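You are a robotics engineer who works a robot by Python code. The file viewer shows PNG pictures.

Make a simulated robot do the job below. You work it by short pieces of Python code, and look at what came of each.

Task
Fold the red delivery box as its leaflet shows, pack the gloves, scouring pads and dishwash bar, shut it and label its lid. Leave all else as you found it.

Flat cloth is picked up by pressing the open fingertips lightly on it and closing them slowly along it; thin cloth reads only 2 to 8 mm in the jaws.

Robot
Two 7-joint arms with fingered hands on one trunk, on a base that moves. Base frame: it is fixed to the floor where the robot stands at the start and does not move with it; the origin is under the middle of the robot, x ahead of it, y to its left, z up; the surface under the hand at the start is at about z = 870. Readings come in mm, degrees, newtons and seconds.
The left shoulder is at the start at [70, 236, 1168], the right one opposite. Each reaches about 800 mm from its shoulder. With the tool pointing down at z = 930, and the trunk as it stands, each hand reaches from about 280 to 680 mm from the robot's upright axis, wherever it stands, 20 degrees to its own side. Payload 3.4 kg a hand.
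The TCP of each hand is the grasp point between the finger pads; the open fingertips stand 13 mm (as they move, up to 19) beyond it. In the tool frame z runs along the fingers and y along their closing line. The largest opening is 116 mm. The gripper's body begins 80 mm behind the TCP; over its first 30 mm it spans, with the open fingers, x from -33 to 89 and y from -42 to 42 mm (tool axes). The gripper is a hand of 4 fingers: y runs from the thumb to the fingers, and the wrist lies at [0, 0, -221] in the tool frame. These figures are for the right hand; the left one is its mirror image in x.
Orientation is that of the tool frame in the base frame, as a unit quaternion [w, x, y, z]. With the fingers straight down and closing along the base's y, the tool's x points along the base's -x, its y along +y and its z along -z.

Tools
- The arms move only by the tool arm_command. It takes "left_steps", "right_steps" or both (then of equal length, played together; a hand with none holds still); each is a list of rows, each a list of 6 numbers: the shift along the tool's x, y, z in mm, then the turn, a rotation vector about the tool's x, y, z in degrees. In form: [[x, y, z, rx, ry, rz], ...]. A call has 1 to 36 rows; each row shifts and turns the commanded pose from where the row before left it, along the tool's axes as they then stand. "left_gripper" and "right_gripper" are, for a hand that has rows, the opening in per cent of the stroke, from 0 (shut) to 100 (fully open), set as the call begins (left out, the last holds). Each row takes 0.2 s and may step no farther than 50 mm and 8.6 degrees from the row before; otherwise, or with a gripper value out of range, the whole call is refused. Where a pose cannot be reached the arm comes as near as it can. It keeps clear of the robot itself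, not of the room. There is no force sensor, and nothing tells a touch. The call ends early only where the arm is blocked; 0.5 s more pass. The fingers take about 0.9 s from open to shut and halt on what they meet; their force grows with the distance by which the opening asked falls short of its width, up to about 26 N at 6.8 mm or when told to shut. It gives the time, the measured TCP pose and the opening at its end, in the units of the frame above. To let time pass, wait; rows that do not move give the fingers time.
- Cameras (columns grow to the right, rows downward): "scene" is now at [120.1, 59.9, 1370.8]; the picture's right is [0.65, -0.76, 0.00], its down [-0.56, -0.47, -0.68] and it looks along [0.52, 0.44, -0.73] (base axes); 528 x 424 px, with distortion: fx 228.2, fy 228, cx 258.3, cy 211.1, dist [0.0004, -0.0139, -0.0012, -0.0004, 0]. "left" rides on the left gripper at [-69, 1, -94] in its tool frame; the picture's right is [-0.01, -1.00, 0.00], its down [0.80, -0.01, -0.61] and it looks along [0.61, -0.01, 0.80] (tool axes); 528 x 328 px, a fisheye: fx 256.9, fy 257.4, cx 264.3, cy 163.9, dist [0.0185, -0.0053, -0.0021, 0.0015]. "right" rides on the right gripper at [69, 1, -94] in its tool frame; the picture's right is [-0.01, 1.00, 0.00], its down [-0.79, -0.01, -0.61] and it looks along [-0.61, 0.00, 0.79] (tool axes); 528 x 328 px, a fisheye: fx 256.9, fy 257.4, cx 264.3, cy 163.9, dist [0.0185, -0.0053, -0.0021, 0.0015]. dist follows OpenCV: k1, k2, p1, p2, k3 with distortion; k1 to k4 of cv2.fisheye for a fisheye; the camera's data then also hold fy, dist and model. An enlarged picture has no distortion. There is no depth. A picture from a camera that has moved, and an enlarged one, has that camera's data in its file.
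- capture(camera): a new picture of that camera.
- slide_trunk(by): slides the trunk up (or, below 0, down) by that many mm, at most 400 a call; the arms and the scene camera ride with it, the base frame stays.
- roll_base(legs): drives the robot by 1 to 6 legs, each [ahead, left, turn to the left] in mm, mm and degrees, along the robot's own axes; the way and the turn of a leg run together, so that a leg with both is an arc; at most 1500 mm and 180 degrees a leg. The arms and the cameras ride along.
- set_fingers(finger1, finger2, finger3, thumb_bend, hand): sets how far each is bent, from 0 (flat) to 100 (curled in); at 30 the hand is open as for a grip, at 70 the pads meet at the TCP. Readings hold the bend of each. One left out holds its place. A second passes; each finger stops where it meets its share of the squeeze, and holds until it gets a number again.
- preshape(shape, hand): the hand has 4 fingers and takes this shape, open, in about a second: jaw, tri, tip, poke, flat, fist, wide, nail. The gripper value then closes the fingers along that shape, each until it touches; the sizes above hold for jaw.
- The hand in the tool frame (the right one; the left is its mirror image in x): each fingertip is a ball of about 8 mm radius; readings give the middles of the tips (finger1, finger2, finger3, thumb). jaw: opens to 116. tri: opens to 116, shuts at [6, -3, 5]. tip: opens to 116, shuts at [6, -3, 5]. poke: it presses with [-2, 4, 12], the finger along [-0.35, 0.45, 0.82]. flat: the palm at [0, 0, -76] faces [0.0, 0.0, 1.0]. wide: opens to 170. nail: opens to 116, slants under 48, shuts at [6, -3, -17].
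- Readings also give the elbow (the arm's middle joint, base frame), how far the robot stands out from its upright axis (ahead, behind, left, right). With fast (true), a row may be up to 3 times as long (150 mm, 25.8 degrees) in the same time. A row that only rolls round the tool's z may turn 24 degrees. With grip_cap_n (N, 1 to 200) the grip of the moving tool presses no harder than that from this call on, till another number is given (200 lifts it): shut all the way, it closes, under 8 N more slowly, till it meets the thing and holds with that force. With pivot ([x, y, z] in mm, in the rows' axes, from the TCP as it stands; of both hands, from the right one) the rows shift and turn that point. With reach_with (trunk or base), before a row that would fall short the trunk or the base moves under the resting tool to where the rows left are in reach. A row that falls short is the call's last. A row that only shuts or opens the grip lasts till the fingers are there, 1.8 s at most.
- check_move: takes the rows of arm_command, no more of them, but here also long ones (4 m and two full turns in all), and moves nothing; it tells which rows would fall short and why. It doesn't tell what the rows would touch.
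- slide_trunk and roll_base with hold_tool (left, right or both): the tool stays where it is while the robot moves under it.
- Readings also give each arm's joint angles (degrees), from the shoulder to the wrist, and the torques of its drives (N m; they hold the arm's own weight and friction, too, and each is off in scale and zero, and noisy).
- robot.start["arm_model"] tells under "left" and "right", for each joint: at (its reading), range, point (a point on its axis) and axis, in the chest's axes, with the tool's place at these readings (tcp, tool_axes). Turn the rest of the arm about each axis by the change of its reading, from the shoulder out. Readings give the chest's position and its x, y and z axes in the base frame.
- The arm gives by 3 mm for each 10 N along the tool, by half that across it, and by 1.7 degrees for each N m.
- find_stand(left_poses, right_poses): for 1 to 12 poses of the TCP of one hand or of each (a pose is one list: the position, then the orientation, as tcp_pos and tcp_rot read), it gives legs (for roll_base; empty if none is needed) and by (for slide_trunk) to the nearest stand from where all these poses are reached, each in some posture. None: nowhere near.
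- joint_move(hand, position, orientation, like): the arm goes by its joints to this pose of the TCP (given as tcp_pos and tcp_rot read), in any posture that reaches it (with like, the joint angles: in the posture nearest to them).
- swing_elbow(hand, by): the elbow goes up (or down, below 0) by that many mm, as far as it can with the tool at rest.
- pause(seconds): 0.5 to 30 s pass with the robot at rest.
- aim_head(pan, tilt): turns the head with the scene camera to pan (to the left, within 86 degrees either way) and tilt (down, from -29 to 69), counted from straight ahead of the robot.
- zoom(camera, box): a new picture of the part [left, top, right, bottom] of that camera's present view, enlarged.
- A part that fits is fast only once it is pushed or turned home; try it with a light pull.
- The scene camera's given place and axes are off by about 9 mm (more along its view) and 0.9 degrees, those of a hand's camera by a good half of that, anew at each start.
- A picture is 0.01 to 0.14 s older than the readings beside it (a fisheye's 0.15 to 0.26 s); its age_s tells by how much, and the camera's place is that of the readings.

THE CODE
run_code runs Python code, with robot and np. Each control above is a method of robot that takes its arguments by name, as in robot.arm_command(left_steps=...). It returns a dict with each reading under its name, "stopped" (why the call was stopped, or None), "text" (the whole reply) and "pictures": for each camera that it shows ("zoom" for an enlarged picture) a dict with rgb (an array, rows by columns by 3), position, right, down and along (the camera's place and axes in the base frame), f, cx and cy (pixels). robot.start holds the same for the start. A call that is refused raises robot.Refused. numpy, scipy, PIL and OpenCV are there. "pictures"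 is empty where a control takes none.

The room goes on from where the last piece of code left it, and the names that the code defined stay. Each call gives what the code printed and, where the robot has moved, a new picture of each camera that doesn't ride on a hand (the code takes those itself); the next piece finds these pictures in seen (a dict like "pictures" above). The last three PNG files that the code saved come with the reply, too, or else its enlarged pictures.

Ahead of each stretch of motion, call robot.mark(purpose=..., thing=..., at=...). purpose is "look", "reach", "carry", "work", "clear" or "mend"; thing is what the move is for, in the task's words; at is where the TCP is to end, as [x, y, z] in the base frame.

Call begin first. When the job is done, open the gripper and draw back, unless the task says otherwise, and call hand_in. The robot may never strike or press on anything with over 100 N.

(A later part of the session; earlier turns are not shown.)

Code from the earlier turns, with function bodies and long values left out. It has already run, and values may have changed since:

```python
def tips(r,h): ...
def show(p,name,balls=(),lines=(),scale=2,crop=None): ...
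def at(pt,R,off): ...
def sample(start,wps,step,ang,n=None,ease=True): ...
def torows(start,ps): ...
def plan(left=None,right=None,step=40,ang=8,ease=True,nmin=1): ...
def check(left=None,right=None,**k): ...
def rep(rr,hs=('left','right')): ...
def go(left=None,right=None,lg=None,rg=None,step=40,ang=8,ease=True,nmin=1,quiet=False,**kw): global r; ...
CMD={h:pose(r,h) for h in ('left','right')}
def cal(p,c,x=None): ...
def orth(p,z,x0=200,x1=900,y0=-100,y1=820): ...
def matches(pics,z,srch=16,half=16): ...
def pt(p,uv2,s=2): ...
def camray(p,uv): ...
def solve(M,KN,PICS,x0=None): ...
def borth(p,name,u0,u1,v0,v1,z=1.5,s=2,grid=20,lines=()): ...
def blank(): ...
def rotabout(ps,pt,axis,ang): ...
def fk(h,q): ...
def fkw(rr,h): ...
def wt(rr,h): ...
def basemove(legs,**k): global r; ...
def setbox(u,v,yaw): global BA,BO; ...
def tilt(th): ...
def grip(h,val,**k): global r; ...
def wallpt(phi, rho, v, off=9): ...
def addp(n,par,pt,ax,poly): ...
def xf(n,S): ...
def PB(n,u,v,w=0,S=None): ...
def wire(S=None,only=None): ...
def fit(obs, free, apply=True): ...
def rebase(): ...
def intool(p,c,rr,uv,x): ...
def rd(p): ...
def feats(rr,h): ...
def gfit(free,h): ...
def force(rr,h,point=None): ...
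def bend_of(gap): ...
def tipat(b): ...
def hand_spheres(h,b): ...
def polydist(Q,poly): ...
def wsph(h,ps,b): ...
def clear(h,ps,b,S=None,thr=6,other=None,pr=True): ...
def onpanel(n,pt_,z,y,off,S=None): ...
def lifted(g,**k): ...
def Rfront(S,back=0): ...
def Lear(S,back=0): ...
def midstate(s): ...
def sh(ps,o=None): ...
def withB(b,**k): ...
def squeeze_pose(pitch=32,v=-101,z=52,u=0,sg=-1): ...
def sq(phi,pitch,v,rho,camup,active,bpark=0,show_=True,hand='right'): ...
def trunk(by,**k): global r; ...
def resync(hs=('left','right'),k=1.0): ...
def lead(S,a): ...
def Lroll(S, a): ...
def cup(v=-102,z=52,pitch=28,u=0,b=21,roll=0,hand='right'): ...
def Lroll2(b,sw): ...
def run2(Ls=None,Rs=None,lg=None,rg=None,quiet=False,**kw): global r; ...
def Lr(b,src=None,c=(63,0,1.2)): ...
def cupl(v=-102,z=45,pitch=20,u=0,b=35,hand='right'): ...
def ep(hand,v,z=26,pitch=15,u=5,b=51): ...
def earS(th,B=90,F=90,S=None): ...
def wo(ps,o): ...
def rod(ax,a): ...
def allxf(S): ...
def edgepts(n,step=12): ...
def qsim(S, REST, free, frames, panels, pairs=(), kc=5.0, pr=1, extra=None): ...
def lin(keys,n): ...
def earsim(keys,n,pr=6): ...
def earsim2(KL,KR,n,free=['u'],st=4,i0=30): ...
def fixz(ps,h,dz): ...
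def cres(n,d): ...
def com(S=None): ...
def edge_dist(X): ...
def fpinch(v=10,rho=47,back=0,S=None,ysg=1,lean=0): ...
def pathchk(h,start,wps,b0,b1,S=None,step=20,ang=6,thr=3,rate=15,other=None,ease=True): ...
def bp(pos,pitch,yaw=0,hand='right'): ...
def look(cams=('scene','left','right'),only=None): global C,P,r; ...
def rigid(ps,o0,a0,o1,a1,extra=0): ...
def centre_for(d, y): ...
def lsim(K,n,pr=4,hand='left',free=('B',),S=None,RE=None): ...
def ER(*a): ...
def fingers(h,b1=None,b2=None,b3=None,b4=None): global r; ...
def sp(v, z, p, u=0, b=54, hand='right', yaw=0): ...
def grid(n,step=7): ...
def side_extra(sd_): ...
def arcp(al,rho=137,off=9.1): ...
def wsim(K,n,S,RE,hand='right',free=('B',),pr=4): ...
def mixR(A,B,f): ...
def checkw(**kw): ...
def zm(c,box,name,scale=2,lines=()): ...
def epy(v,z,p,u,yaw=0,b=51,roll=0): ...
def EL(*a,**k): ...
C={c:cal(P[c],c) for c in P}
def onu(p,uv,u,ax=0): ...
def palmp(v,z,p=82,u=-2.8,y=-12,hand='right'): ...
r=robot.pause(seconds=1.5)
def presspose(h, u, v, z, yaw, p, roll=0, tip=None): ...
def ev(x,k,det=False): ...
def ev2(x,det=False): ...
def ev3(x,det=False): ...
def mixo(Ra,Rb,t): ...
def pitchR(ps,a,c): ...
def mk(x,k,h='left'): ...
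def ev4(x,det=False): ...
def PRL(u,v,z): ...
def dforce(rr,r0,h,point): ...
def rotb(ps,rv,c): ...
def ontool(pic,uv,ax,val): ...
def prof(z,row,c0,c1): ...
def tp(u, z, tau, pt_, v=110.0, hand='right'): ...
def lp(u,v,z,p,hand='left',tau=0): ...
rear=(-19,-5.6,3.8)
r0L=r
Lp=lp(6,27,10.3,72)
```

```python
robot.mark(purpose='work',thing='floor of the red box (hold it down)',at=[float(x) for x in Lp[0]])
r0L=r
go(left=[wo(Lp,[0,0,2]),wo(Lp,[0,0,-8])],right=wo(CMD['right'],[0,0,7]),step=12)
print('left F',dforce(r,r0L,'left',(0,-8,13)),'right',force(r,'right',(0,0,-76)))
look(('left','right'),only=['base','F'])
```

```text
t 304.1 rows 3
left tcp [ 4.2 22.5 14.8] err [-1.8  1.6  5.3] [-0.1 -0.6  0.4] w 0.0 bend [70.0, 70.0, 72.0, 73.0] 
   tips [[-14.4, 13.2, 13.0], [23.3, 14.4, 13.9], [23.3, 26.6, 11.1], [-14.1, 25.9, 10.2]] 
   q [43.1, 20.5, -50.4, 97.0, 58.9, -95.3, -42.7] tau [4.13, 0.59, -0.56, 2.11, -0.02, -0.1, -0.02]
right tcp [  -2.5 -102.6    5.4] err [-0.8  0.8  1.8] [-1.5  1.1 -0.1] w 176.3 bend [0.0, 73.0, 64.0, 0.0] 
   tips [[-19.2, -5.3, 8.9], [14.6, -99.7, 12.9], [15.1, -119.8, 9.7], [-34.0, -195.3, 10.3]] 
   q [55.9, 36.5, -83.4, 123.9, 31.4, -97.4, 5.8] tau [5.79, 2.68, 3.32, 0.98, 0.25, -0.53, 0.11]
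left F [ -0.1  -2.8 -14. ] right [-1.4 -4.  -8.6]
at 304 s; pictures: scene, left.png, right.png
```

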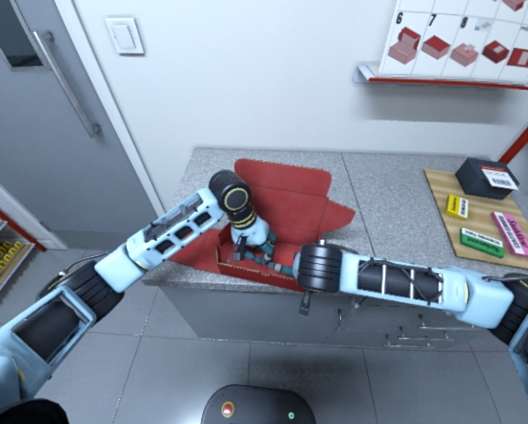

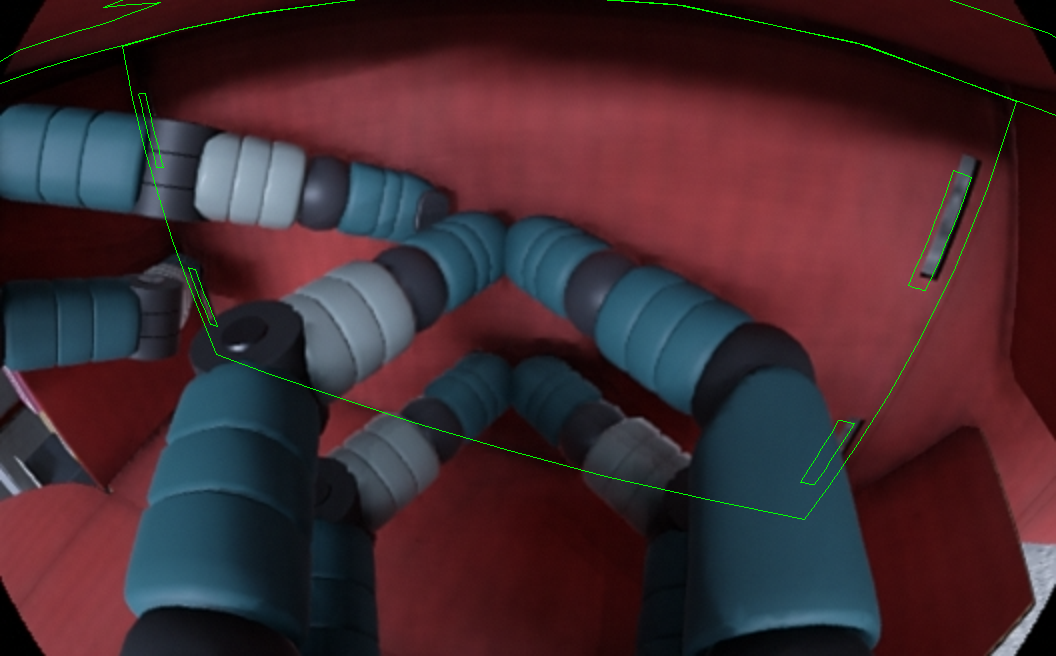

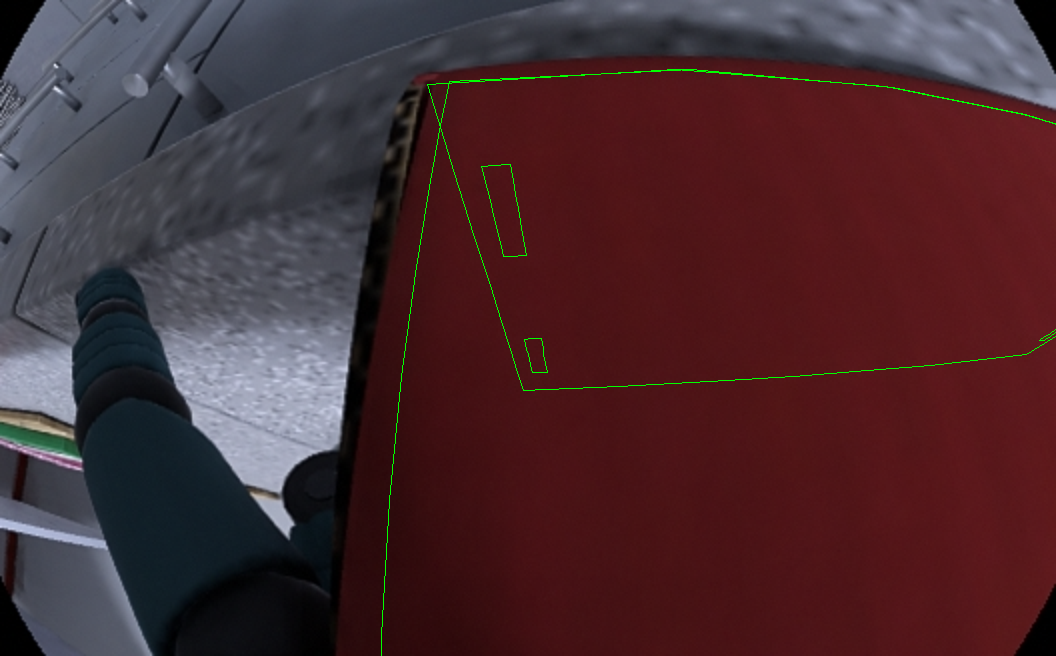

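```python
R1=tp(14,45,33,rear)
robot.mark(purpose='work',thing='right inner wall of the red box (shift the pinch up)',at=[float(x) for x in R1[0]])
go(left=[wo(Lp,[0,0,-11.5]),wo(Lp,[0,0,-11.6])],right=[wo(CMD['right'],[0,0,2]),R1],step=9,ang=3)
print('left F',dforce(r,r0L,'left',(0,-8,13)),'right',force(r,'right',rear))
look(('left','right'),only=())
```

```text
t 305.6 rows 5
left tcp [ 4.6 20.9 15.8] err [-1.4 -0.   9.9] [ 0.  -0.1  0.3] w 0.0 bend [70.0, 70.0, 71.0, 71.0] 
   tips [[-14.9, 11.4, 14.2], [24.0, 10.9, 15.1], [23.7, 25.0, 11.9], [-13.4, 24.4, 9.9]] 
   q [43.3, 20.3, -50.3, 96.5, 59.3, -95.5, -43.0] tau [2.34, 2.4, -3.43, -2.02, -1.05, -0.2, 0.02]
right tcp [  -5.8 -106.5   34.5] err [-1.8 -2.1 -3.3] [-0.7  0.6  0. ] w 171.6 bend [1.0, 72.0, 64.0, 0.0] 
   tips [[-27.1, -15.1, 32.6], [11.0, -101.3, 42.3], [13.5, -121.9, 40.1], [-29.9, -201.4, 37.9]] 
   q [58.1, 38.8, -83.5, 129.7, 29.6, -98.6, 3.0] tau [12.76, 1.37, 9.53, 3.58, -1.71, -0.14, 0.09]
left F [  3.1  -2.6 -26.2] right [-0.2 -0.2  9.5]
at 306 s; pictures: scene, left.png, right.png
```

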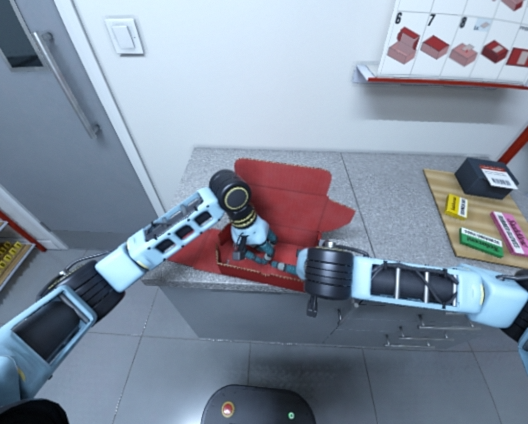

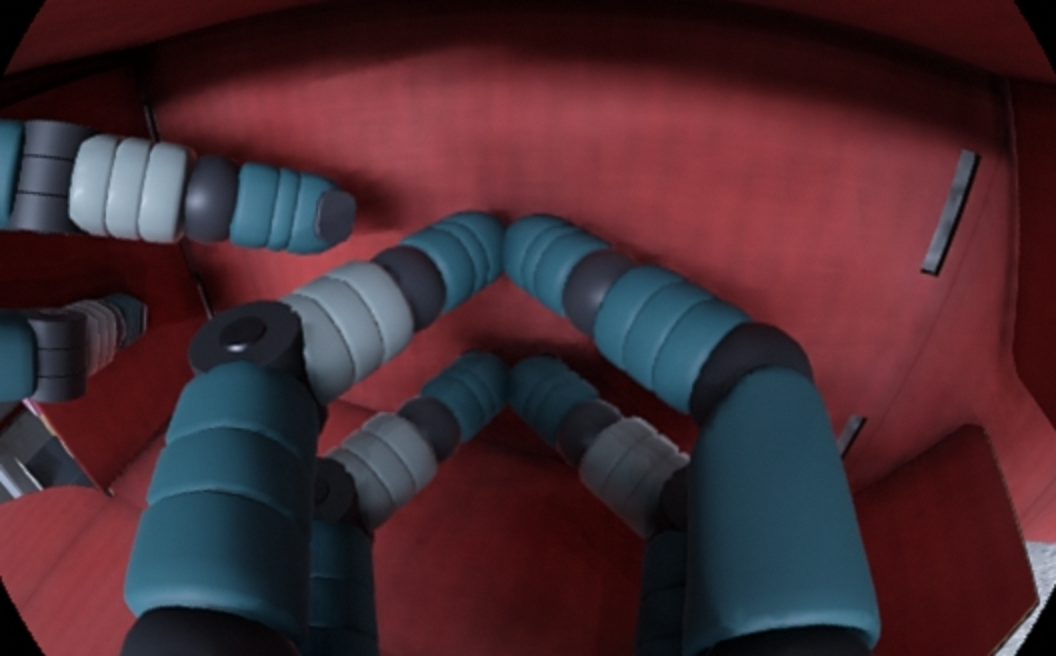

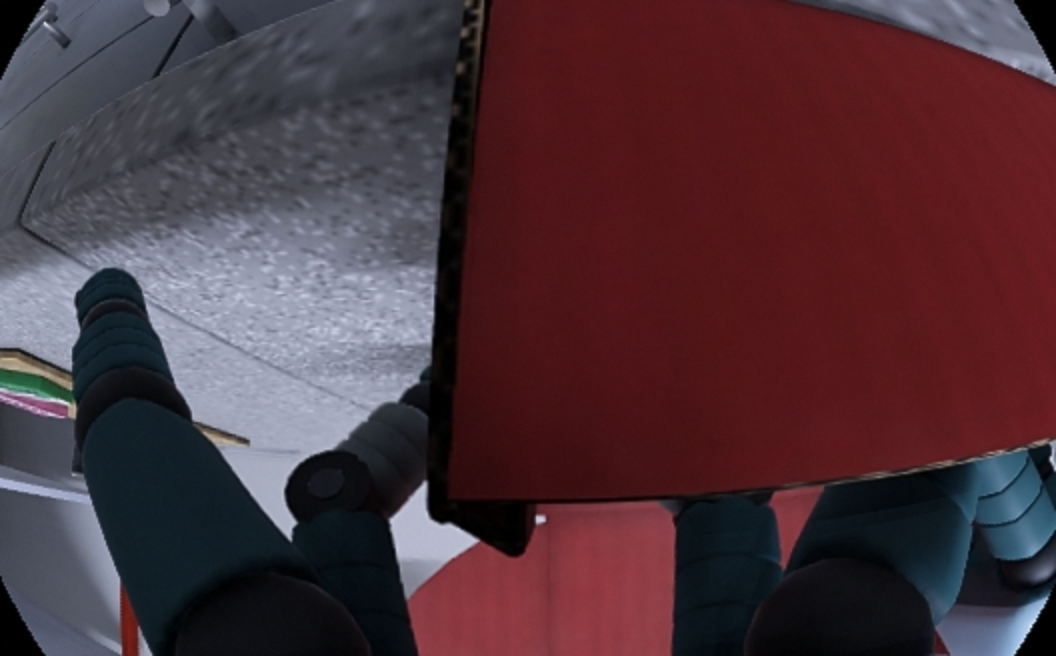

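```python
z1=zm('left',[40,10,128,98],'z1.png')
z2=zm('left',[50,100,138,188],'z2.png')
z3=zm('right',[200,205,288,293],'z3.png')
```

```text
at 306 s; pictures: z1.png, z2.png, z3.png
```

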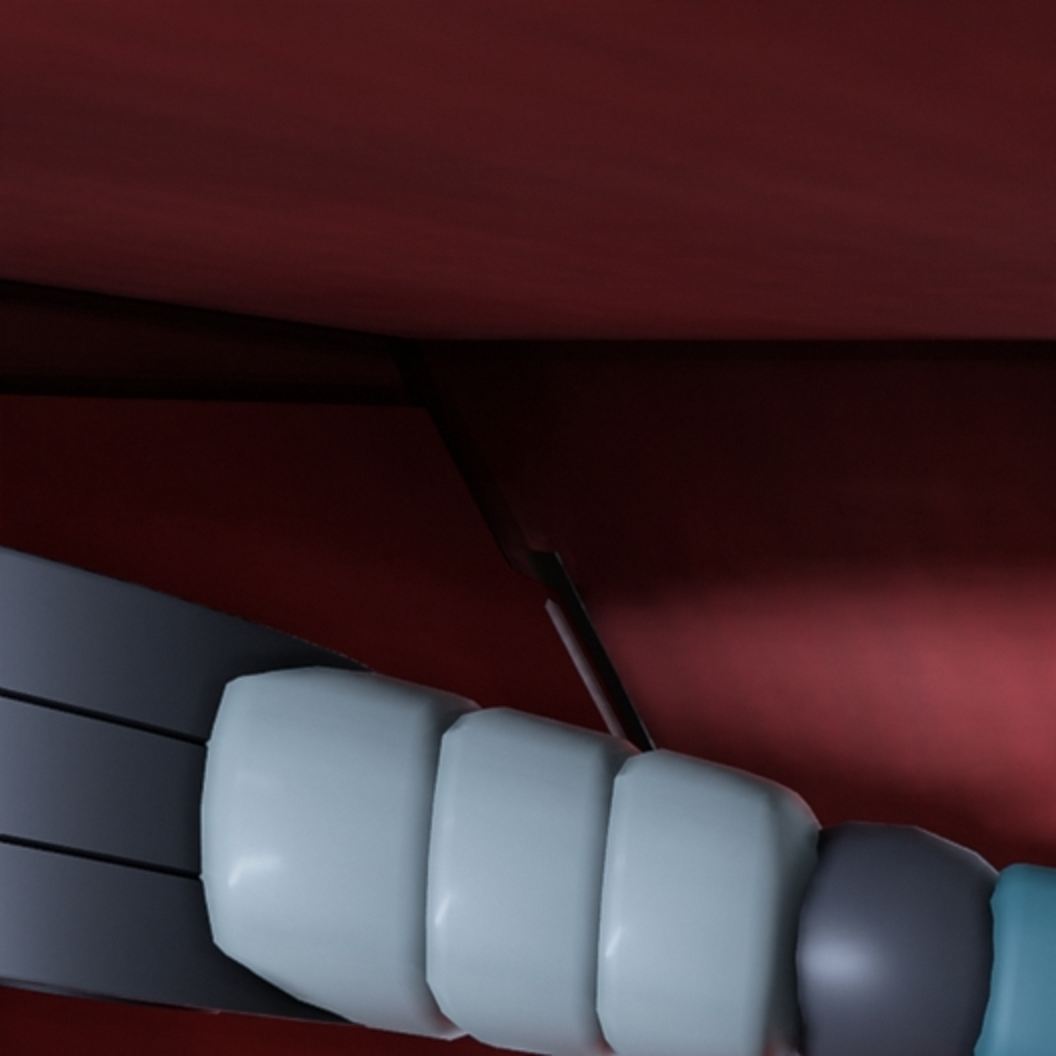

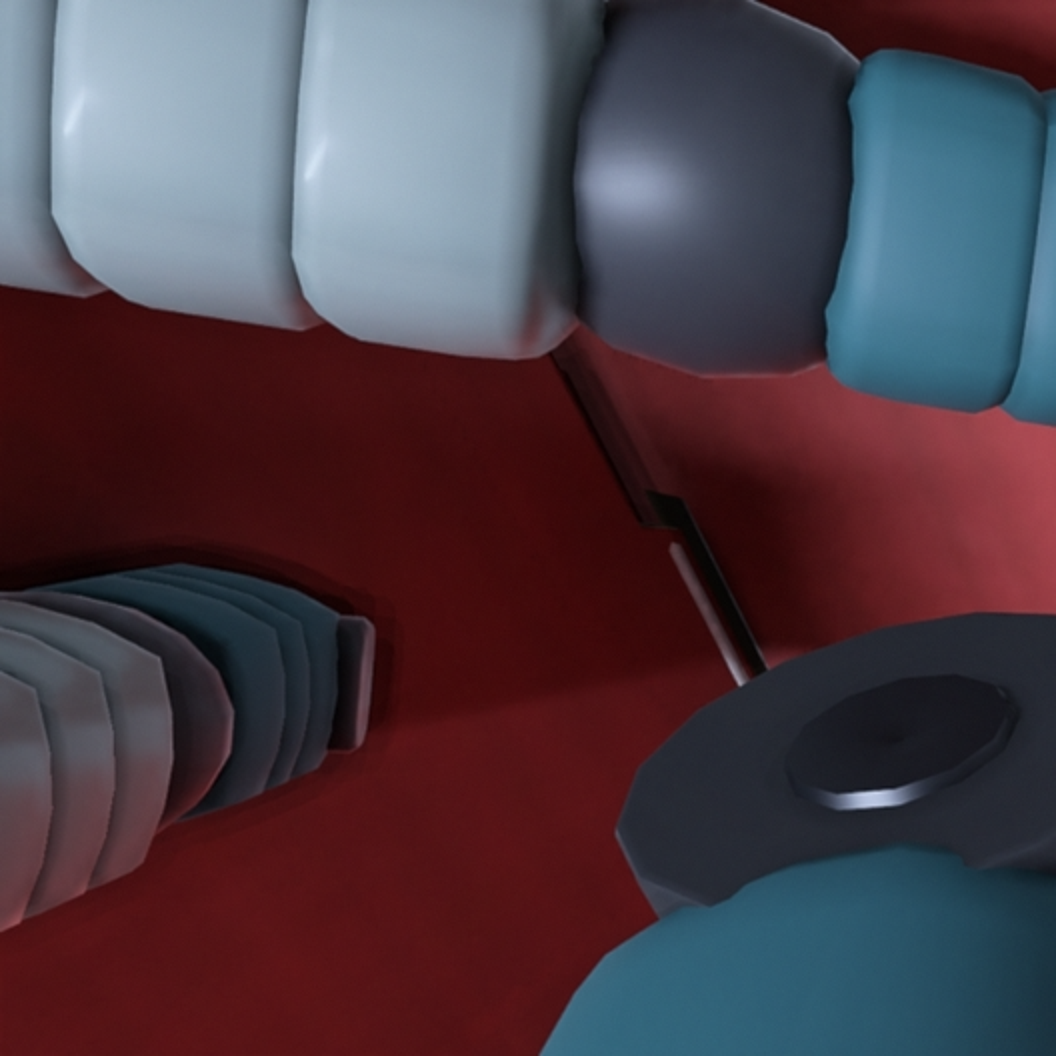

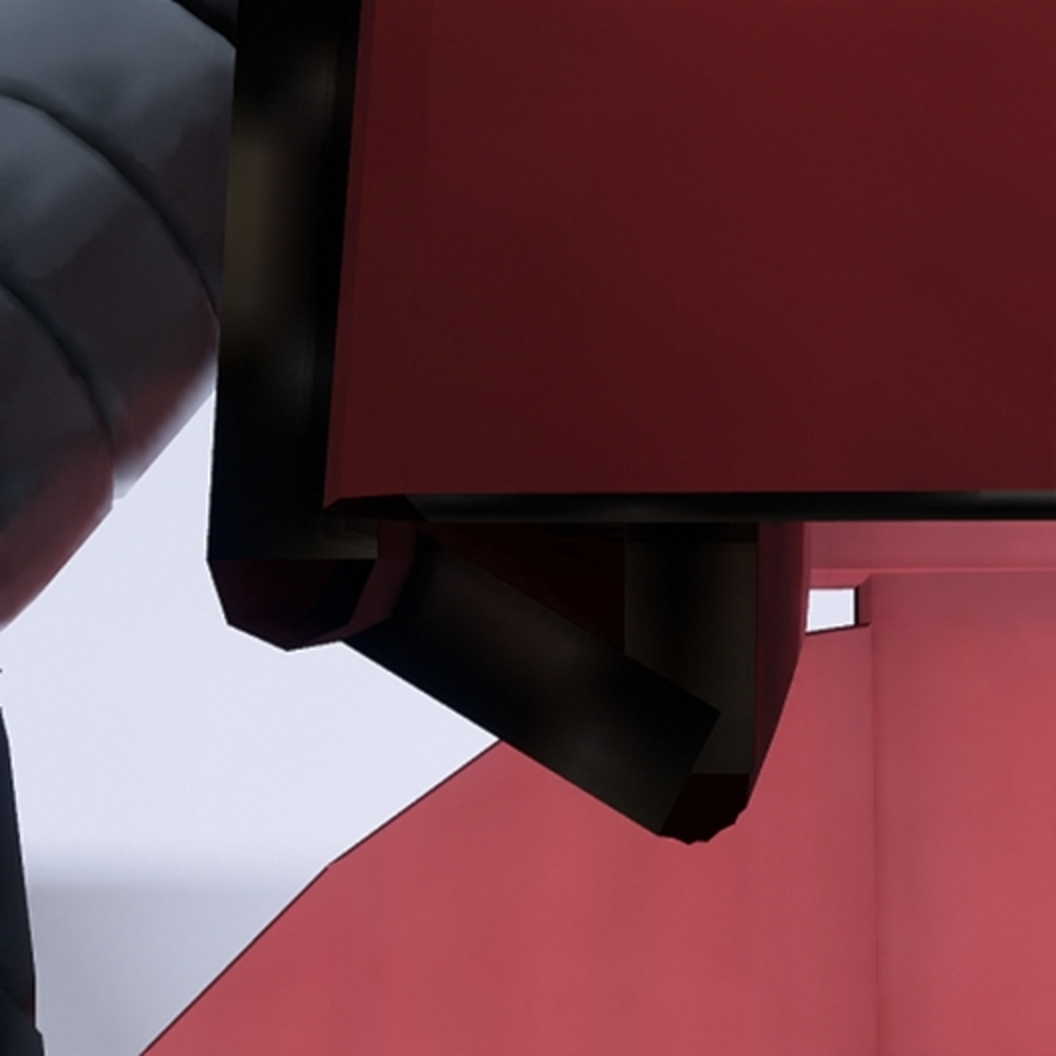

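```python
fingers('right',74,None,None,68)
print('right',force(r,'right',rear))
look(('right',),only=())
```

```text
t 307.0 None
right tcp [  -4.  -105.8   34.3] err [-0.  -1.4 -3.5] [-0.9  0.3  0.2] w 41.2 bend [47.0, 72.0, 64.0, 67.0] 
   tips [[-14.2, -66.1, 13.4], [13.0, -101.1, 42.8], [15.3, -121.1, 40.0], [-17.4, -121.6, 19.2]] 
   q [58.2, 38.8, -83.5, 129.8, 29.5, -98.8, 3.0] tau [11.18, 0.66, 8.14, 3.72, -1.09, 0.43, 0.21]
right [-1.   1.9  5.6]
at 307 s; pictures: scene, right.png
```

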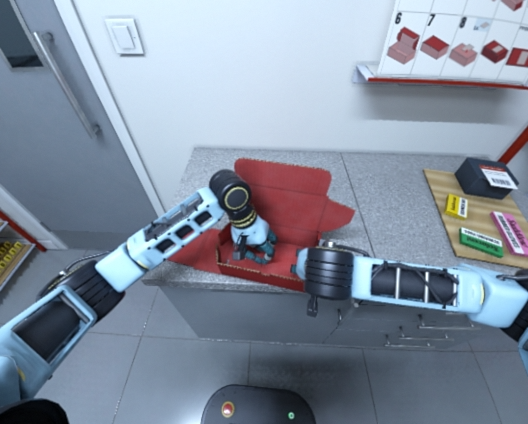

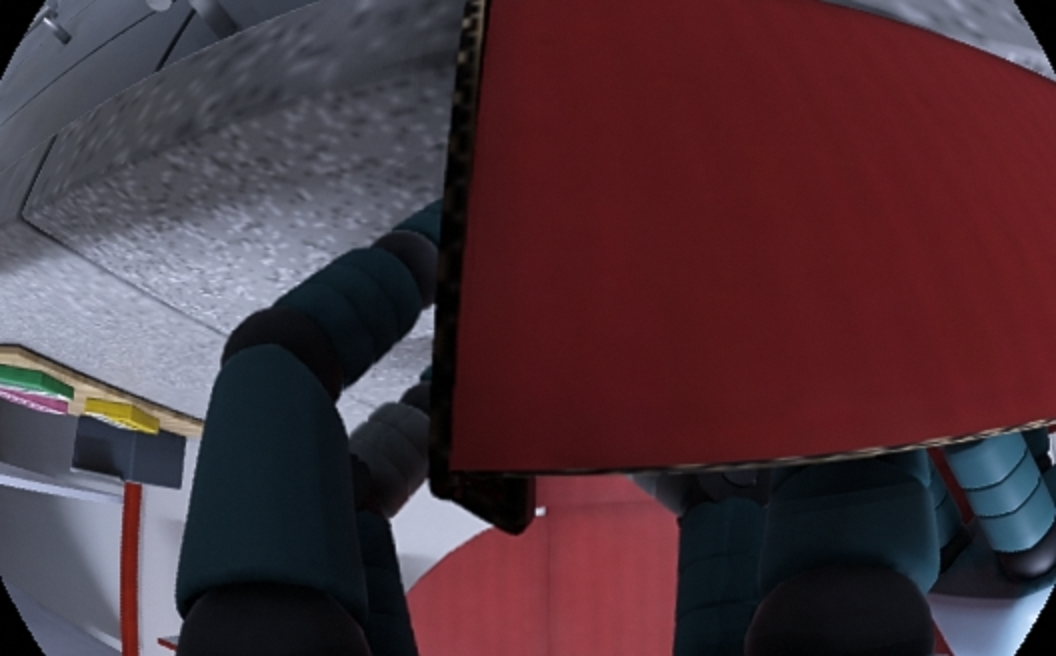

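```python
R1b=tp(13,56,39,rear,v=108.7)
go(right=R1b,step=6,ang=3,quiet=True)
rep(r,['right'])
if r['right_bend'][0]<69: fingers('right',74,None,None,68)
print('right',force(r,'right',rear))
```

```text
right tcp [  -5.  -108.4   41.2] err [-0.8 -5.3 -5.8] [-1.5  0.8  0.2] w 12.7 bend [63.0, 70.0, 67.0, 68.0] 
   tips [[-13.2, -94.5, 21.6], [13.2, -100.6, 49.2], [12.5, -119.9, 49.9], [-16.6, -120.8, 25.5]] 
   q [60.1, 38.6, -87.6, 132.2, 23.8, -100.5, 5.5] tau [13.89, -4.46, 11.29, 5.72, -2.63, 2.32, 0.52]
t 309.5 None
right tcp [  -4.7 -107.5   42. ] err [-0.6 -4.4 -5. ] [-1.1  0.6  0. ] w 6.0 bend [71.0, 71.0, 65.0, 68.0] 
   tips [[-17.7, -102.5, 27.5], [12.6, -100.3, 51.1], [13.3, -121.4, 50.1], [-16.4, -121.7, 25.4]] 
   q [60.0, 38.4, -87.5, 132.2, 23.6, -100.5, 6.1] tau [12.12, -2.6, 10.27, 4.61, -2.0, 1.38, 0.14]
right [-0.3  7.   9.1]
at 310 s; pictures: scene
```

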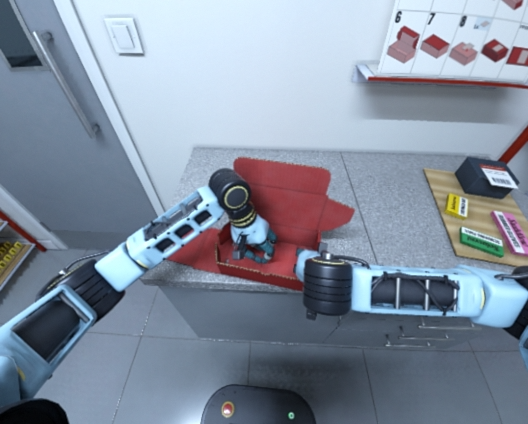

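```python
print([j['range'] for j in robot.start['arm_model']['right']['joints']] if 'joints' in robot.start['arm_model']['right'] else robot.start['arm_model']['right'].keys())
front=(19,-4.5,3.5)
R2=tp(-19,60,52,front,v=111.5)
o=check(right=[R2]); print({k:o[k] for k in o if 'joint' in k})
fingers('right',None,58,35,None)
print('right',force(r,'right',front))
look(('left','right'),only=())
```

```text
dict_keys(['at', 'range', 'point', 'axis', 'slides', 'tcp', 'tool_axes'])
2 rows: every row is in reach
right fingertips at the last pose, as now bent (base frame): [[301.0, 342.0, 929.0], [324.0, 341.0, 959.0], [326.0, 321.0, 957.0], [302.0, 322.0, 928.0]]
{}
t 310.6 None
right tcp [  -3.8 -108.3   43.2] err [ 0.4 -5.2 -3.8] [-1.1  0.2  0.1] w 4.3 bend [71.0, 58.0, 38.0, 67.0] 
   tips [[-16.2, -101.1, 27.7], [13.8, -82.0, 51.4], [14.6, -162.4, 51.0], [-15.4, -120.7, 28.1]] 
   q [60.1, 38.5, -87.8, 132.3, 23.2, -100.6, 5.9] tau [12.08, -2.96, 9.93, 5.38, -1.8, 1.97, 0.28]
right [-0.8  9.5  9.1]
at 311 s; pictures: scene, left.png, right.png
```

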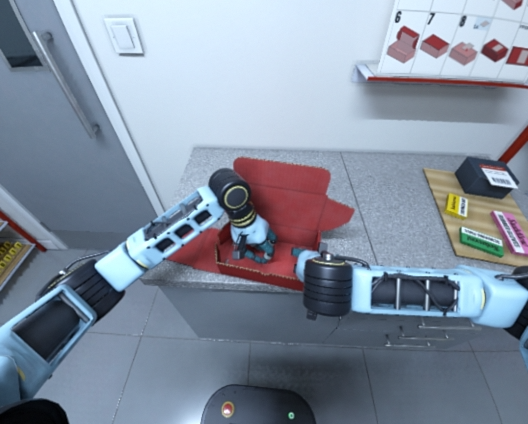

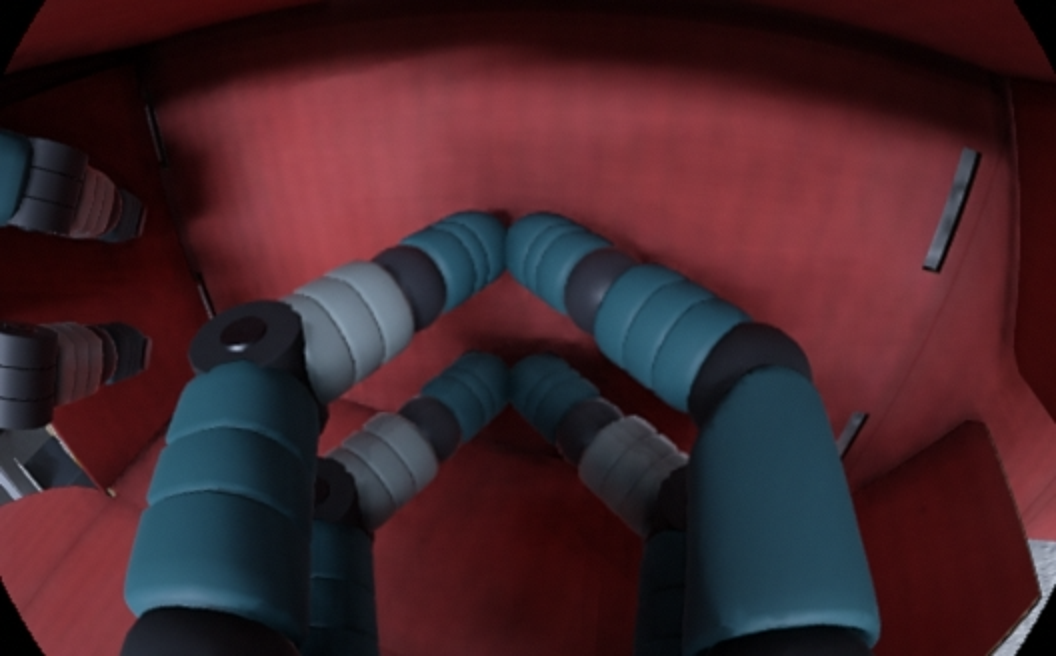

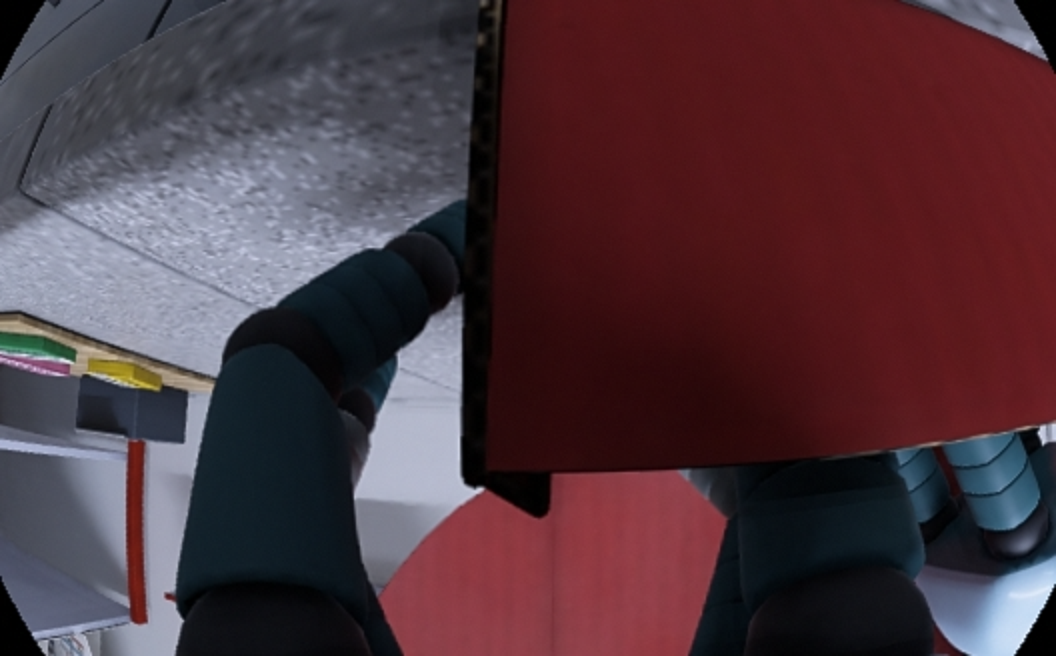

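```python
print(robot.start['arm_model']['right']['range']); print(r['right_fingertips'])
front=(19,-2.6,4.0)
R2=tp(-19,60,52,front,v=111.)
robot.mark(purpose='work',thing='right inner wall of the red box (bring a finger over its top)',at=[float(x) for x in R2[0]])
go(right=[tp(-17,38,42,front,v=111.),R2],step=8,ang=3)
print('left F',dforce(r,r0L,'left',(0,-8,13)),'right',force(r,'right',front))
look(('left','right'),only=())
```

```text
[[-66.0, 170.0], [-23.0, 147.0], [-147.0, 147.0], [2.0, 144.0], [-164.0, 164.0], [-115.0, 115.0], [-172.0, 172.0]]
[[19.3, 7.5, 4.2], [-19.2, 26.1, 4.3], [-18.5, -54.3, 6.2], [18.7, -12.1, 4.7]]
t 312.4 rows 6
right tcp [ -11.1 -107.    76.9] err [-0.6  1.4 -0.5] [-0.9  0.2 -0. ] w 7.0 bend [72.0, 57.0, 36.0, 66.0] 
   tips [[-20.1, -102.1, 60.1], [4.2, -80.7, 88.9], [5.3, -164.4, 88.9], [-17.3, -124.3, 59.8]] 
   q [61.3, 37.2, -93.8, 138.3, 8.4, -108.1, 9.6] tau [8.96, 1.66, 6.34, 2.73, -0.9, -0.29, 0.07]
left F [  1.4  -4.5 -22.1] right [-0.6 -0.9  2.3]
at 312 s; pictures: scene, left.png, right.png
```

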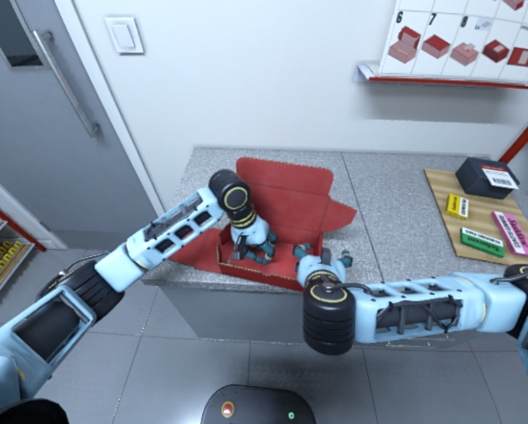

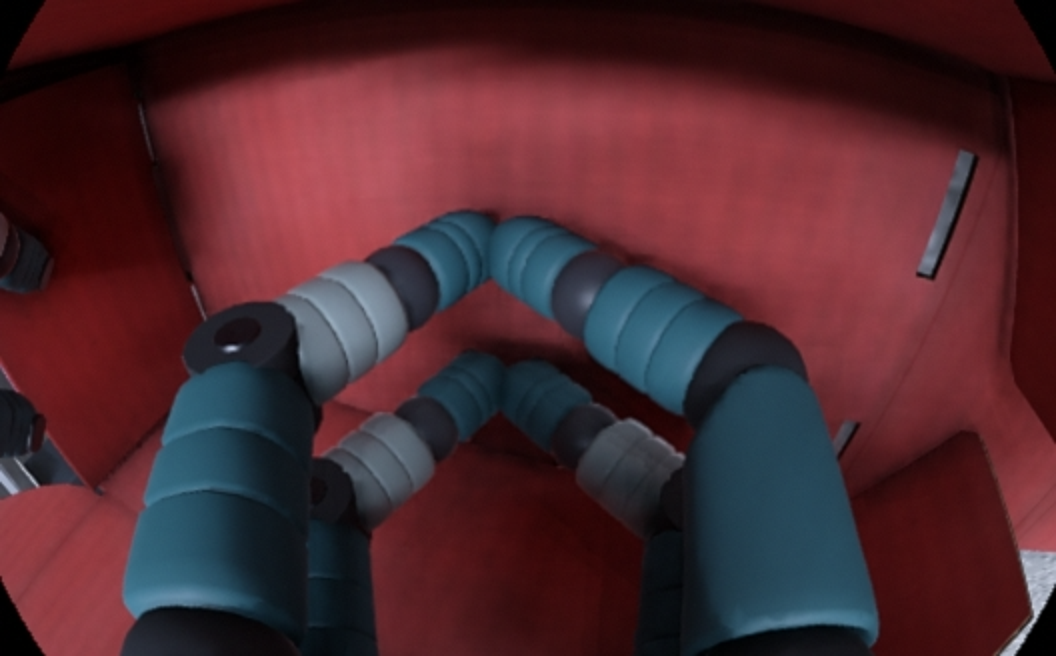

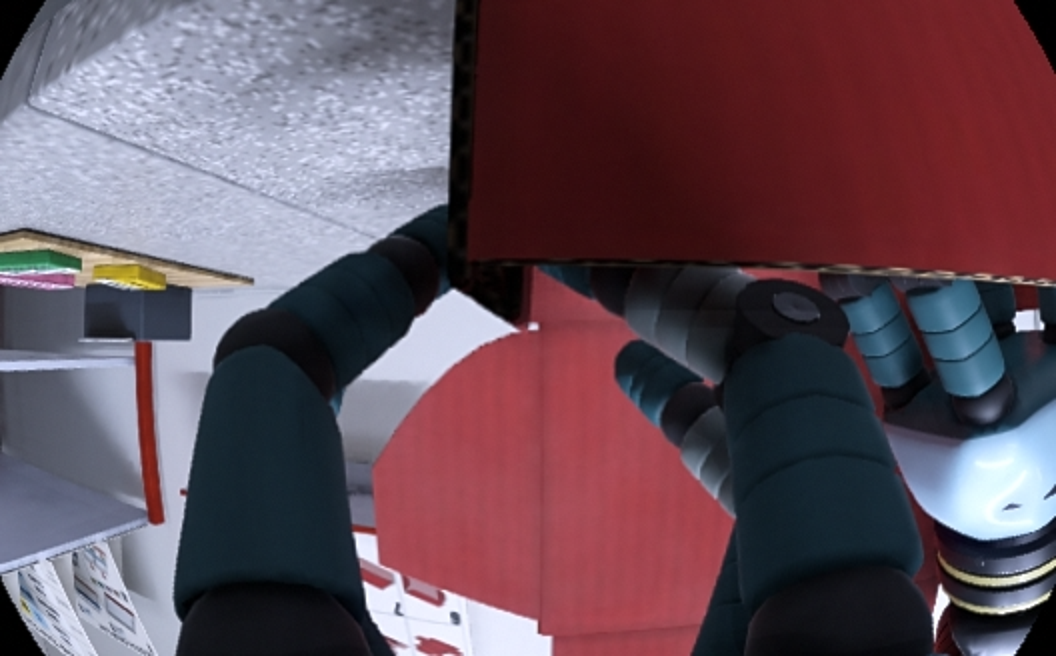

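```python
fingers('right',None,100,None,None)
print(r['right_fingertips'])
print('right',force(r,'right',front))
look(('right',),only=())
show(C['right'],'right.png',balls=tips(r,'right'))
```

```text
t 313.6 None
right tcp [ -11.3 -112.5   77. ] err [-0.8 -4.1 -0.4] [-1.2  0.4 -0.2] w 4.7 bend [69.0, 82.0, 36.0, 68.0] 
   tips [[-20.3, -102.5, 59.9], [-7.6, -121.3, 98.3], [5.0, -169.9, 89.3], [-20.2, -122.6, 61.2]] 
   q [61.4, 37.6, -93.9, 138.3, 8.4, -107.9, 9.3] tau [8.7, -0.88, 7.27, 3.94, -1.07, 0.89, 0.22]
[[18.9, 10.3, 3.4], [-18.8, -9.2, -10.2], [-18.9, -57.6, 6.0], [18.1, -9.8, 3.0]]
right [-1.9  4.5  3.2]
at 314 s; pictures: scene, right.png
```

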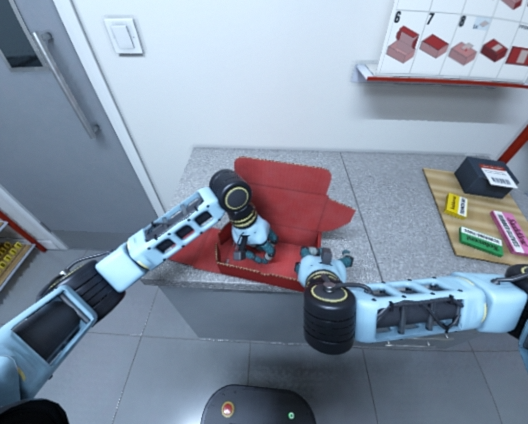

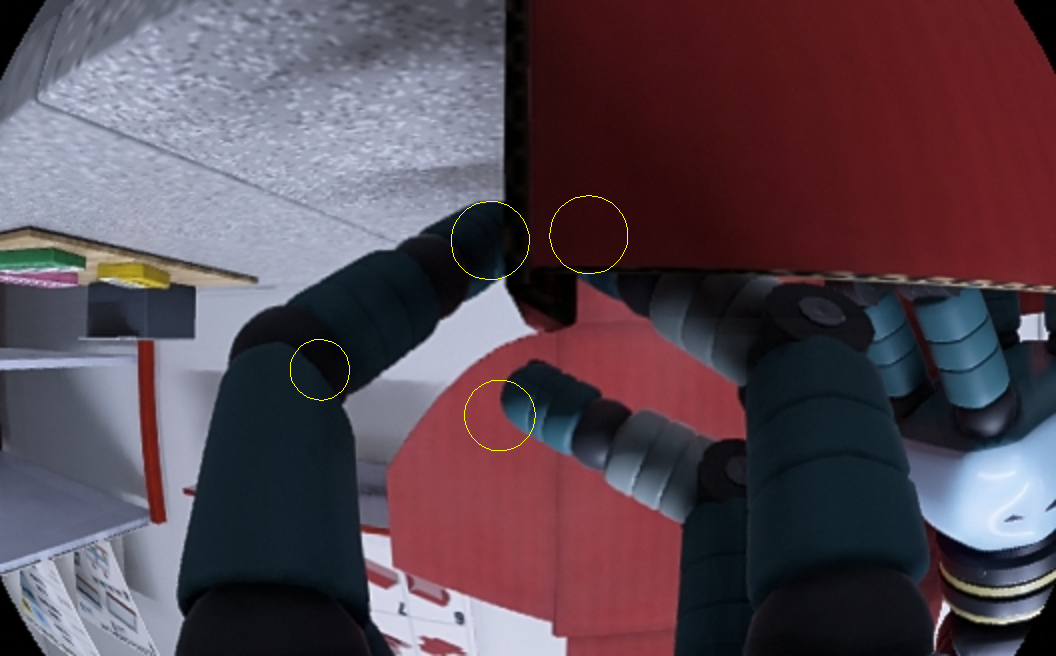

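```python
front=(19,-1.0,4.0)
R3=tp(-19,57,28,front,v=111.8)
go(right=R3,step=8,ang=5)
print(r['right_fingertips'])
print('left F',dforce(r,r0L,'left',(0,-8,13)),'right',force(r,'right',front))
look(('right',),only=())
show(C['right'],'right.png',balls=tips(r,'right'))
```

```text
t 315.3 rows 6
right tcp [  -5.3 -113.2   69.2] err [-1.2 -2.4 -0.3] [-0.8 -0.   0.2] w 4.6 bend [68.0, 84.0, 36.0, 68.0] 
   tips [[-21.2, -102.4, 57.5], [5.2, -124.0, 90.7], [14.4, -170.7, 73.6], [-18.9, -121.1, 58.5]] 
   q [61.2, 39.9, -76.4, 131.1, 41.2, -102.0, -0.3] tau [8.32, 0.44, 6.81, 1.86, -0.06, 0.9, 0.15]
[[19.4, 11.1, 2.8], [-19.3, -11.1, -13.9], [-18.9, -57.6, 6.0], [17.1, -7.7, 3.1]]
left F [  2.8   1.6 -26.9] right [-0.7  3.6 -2.3]
at 315 s; pictures: scene, right.png
```

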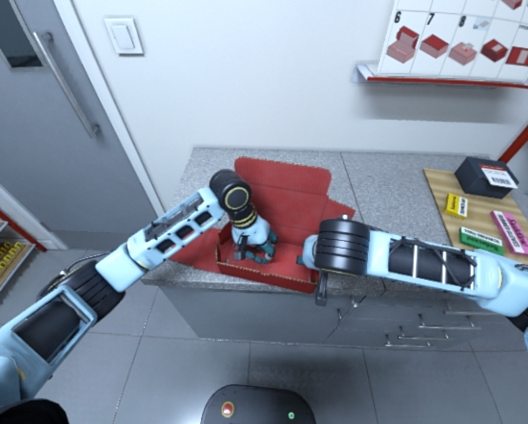

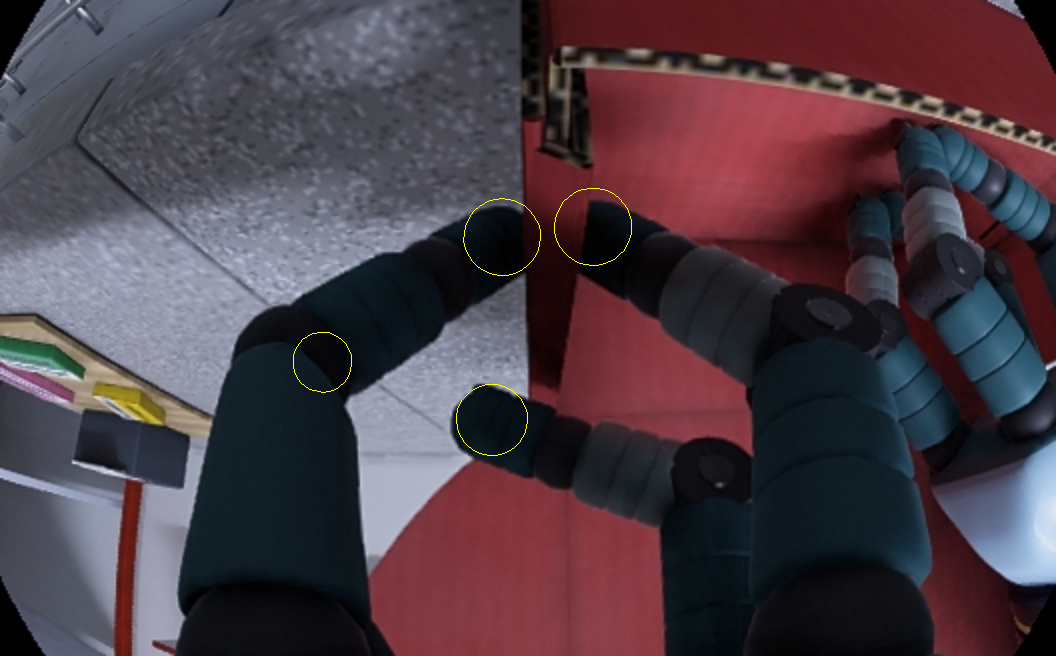

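```python
fingers('right',None,100,None,None)
print(r['right_fingertips'])
look(('right',),only=())
show(C['right'],'right.png',balls=tips(r,'right'))
```

```text
t 316.8 None
right tcp [  -5.5 -111.9   69.2] err [-1.4 -1.1 -0.3] [-1.   0.3  0.1] w 6.2 bend [69.0, 98.0, 36.0, 68.0] 
   tips [[-20.7, -102.2, 58.7], [-6.7, -133.4, 111.5], [14.2, -169.3, 73.7], [-19.5, -123.0, 56.8]] 
   q [61.3, 39.4, -76.4, 130.6, 41.6, -102.4, -0.3] tau [9.89, 2.09, 6.87, 1.82, -0.23, -0.17, 0.06]
[[18.3, 9.9, 2.1], [-18.4, -22.3, -37.7], [-18.9, -57.6, 6.0], [18.3, -10.9, 4.6]]
at 317 s; pictures: scene, right.png
```

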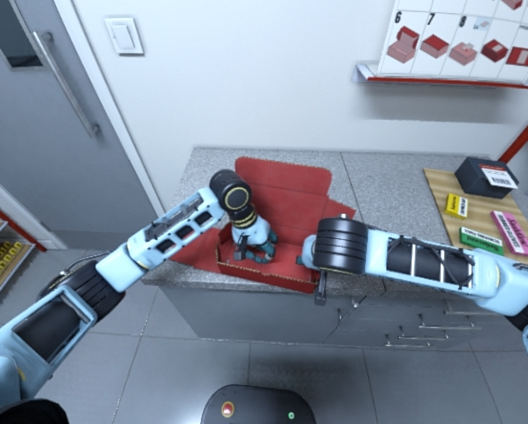

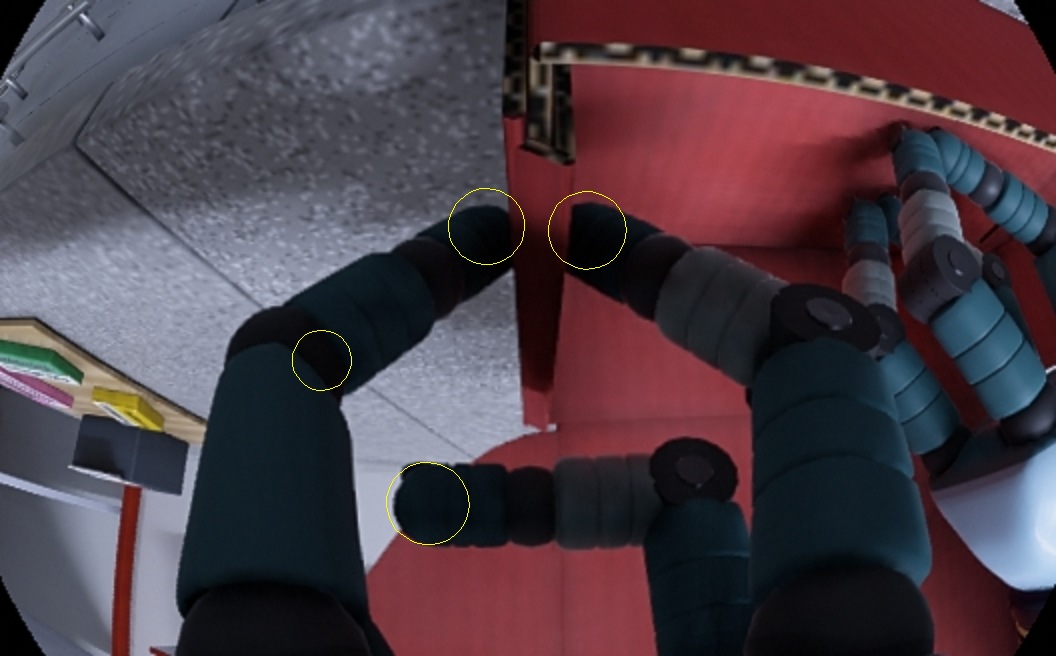

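```python
front=(19,-0.5,3.5)
R4=tp(-19,38,12,front,v=111.3)
robot.mark(purpose='work',thing='right inner wall of the red box (press its top down, tabs into slots)',at=[float(x) for x in R4[0]])
go(right=[tp(-19,44,13,front,v=111.3),R4],step=8,ang=5,quiet=True)
print('right',force(r,'right',(-19,0,-30))); rep(r,['right'])
go(right=tp(-19,29,12,front,v=111.3),step=4)
print(r['right_fingertips'])
print('left F',dforce(r,r0L,'left',(0,-8,13)),'right',force(r,'right',(-19,0,-30)))
print([l for l in r['text'].split('\n') if not l.startswith(('left_','right_'))])
look(('right',),only=())
z1=zm('left',[40,10,128,98],'z1.png')
z2=zm('left',[50,100,138,188],'z2.png')
```

```text
right [-0.9 -3.3 -4.8]
right tcp [  -3.4 -112.1   44.7] err [-2.2 -1.3 -0.7] [-1.   0.5  0.1] w 6.6 bend [71.0, 100.0, 36.0, 68.0] 
   tips [[-22.1, -103.3, 42.3], [7.5, -132.7, 89.4], [16.5, -169.7, 43.6], [-21.4, -124.5, 36.2]] 
   q [60.0, 37.7, -71.1, 118.8, 57.3, -100.2, -8.1] tau [7.67, 3.23, 5.35, 1.15, 0.07, -0.62, 0.1]
t 319.7 rows 3
right tcp [  -3.1 -110.9   41.5] err [-2.  -0.1  5.1] [-1.   0.3  0.1] w 7.8 bend [72.0, 100.0, 36.0, 66.0] 
   tips [[-22.3, -102.6, 42.3], [6.4, -131.2, 90.8], [16.7, -168.5, 40.4], [-21.2, -123.4, 33.4]] 
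   q [59.6, 37.6, -71.5, 118.6, 56.5, -99.6, -8.2] tau [3.15, 3.65, 0.69, 0.01, 1.16, -0.76, 0.16]
[[18.6, 8.3, -4.8], [-19.3, -21.1, -46.0], [-18.9, -57.6, 6.0], [19.4, -12.3, 4.5]]
left F [  1.4   3.7 -25.6] right [ -2.9  -3.5 -17.5]
['clock: 319.7', "right joints allow a turn about the tool's z of: [190.0, -170.0]", 'trunk travel left (down, up): [-705.0, 235.0]', 'robot x, y, heading: [-112.8, 397.1, 5.9]', 'stands out: [507.0, 263.0, 381.0, 450.0]', 'chest position: [-114.4, 398.5, 1197.5]', 'chest axes: [[0.995, 0.0997, 0.0011], [-0.0997, 0.995, 0.0003], [-0.0011, -0.0004, 1.0]]', 'head pan, tilt: [5.0, 47.9]']
at 320 s; pictures: scene, right.png, z1.png, z2.png
```

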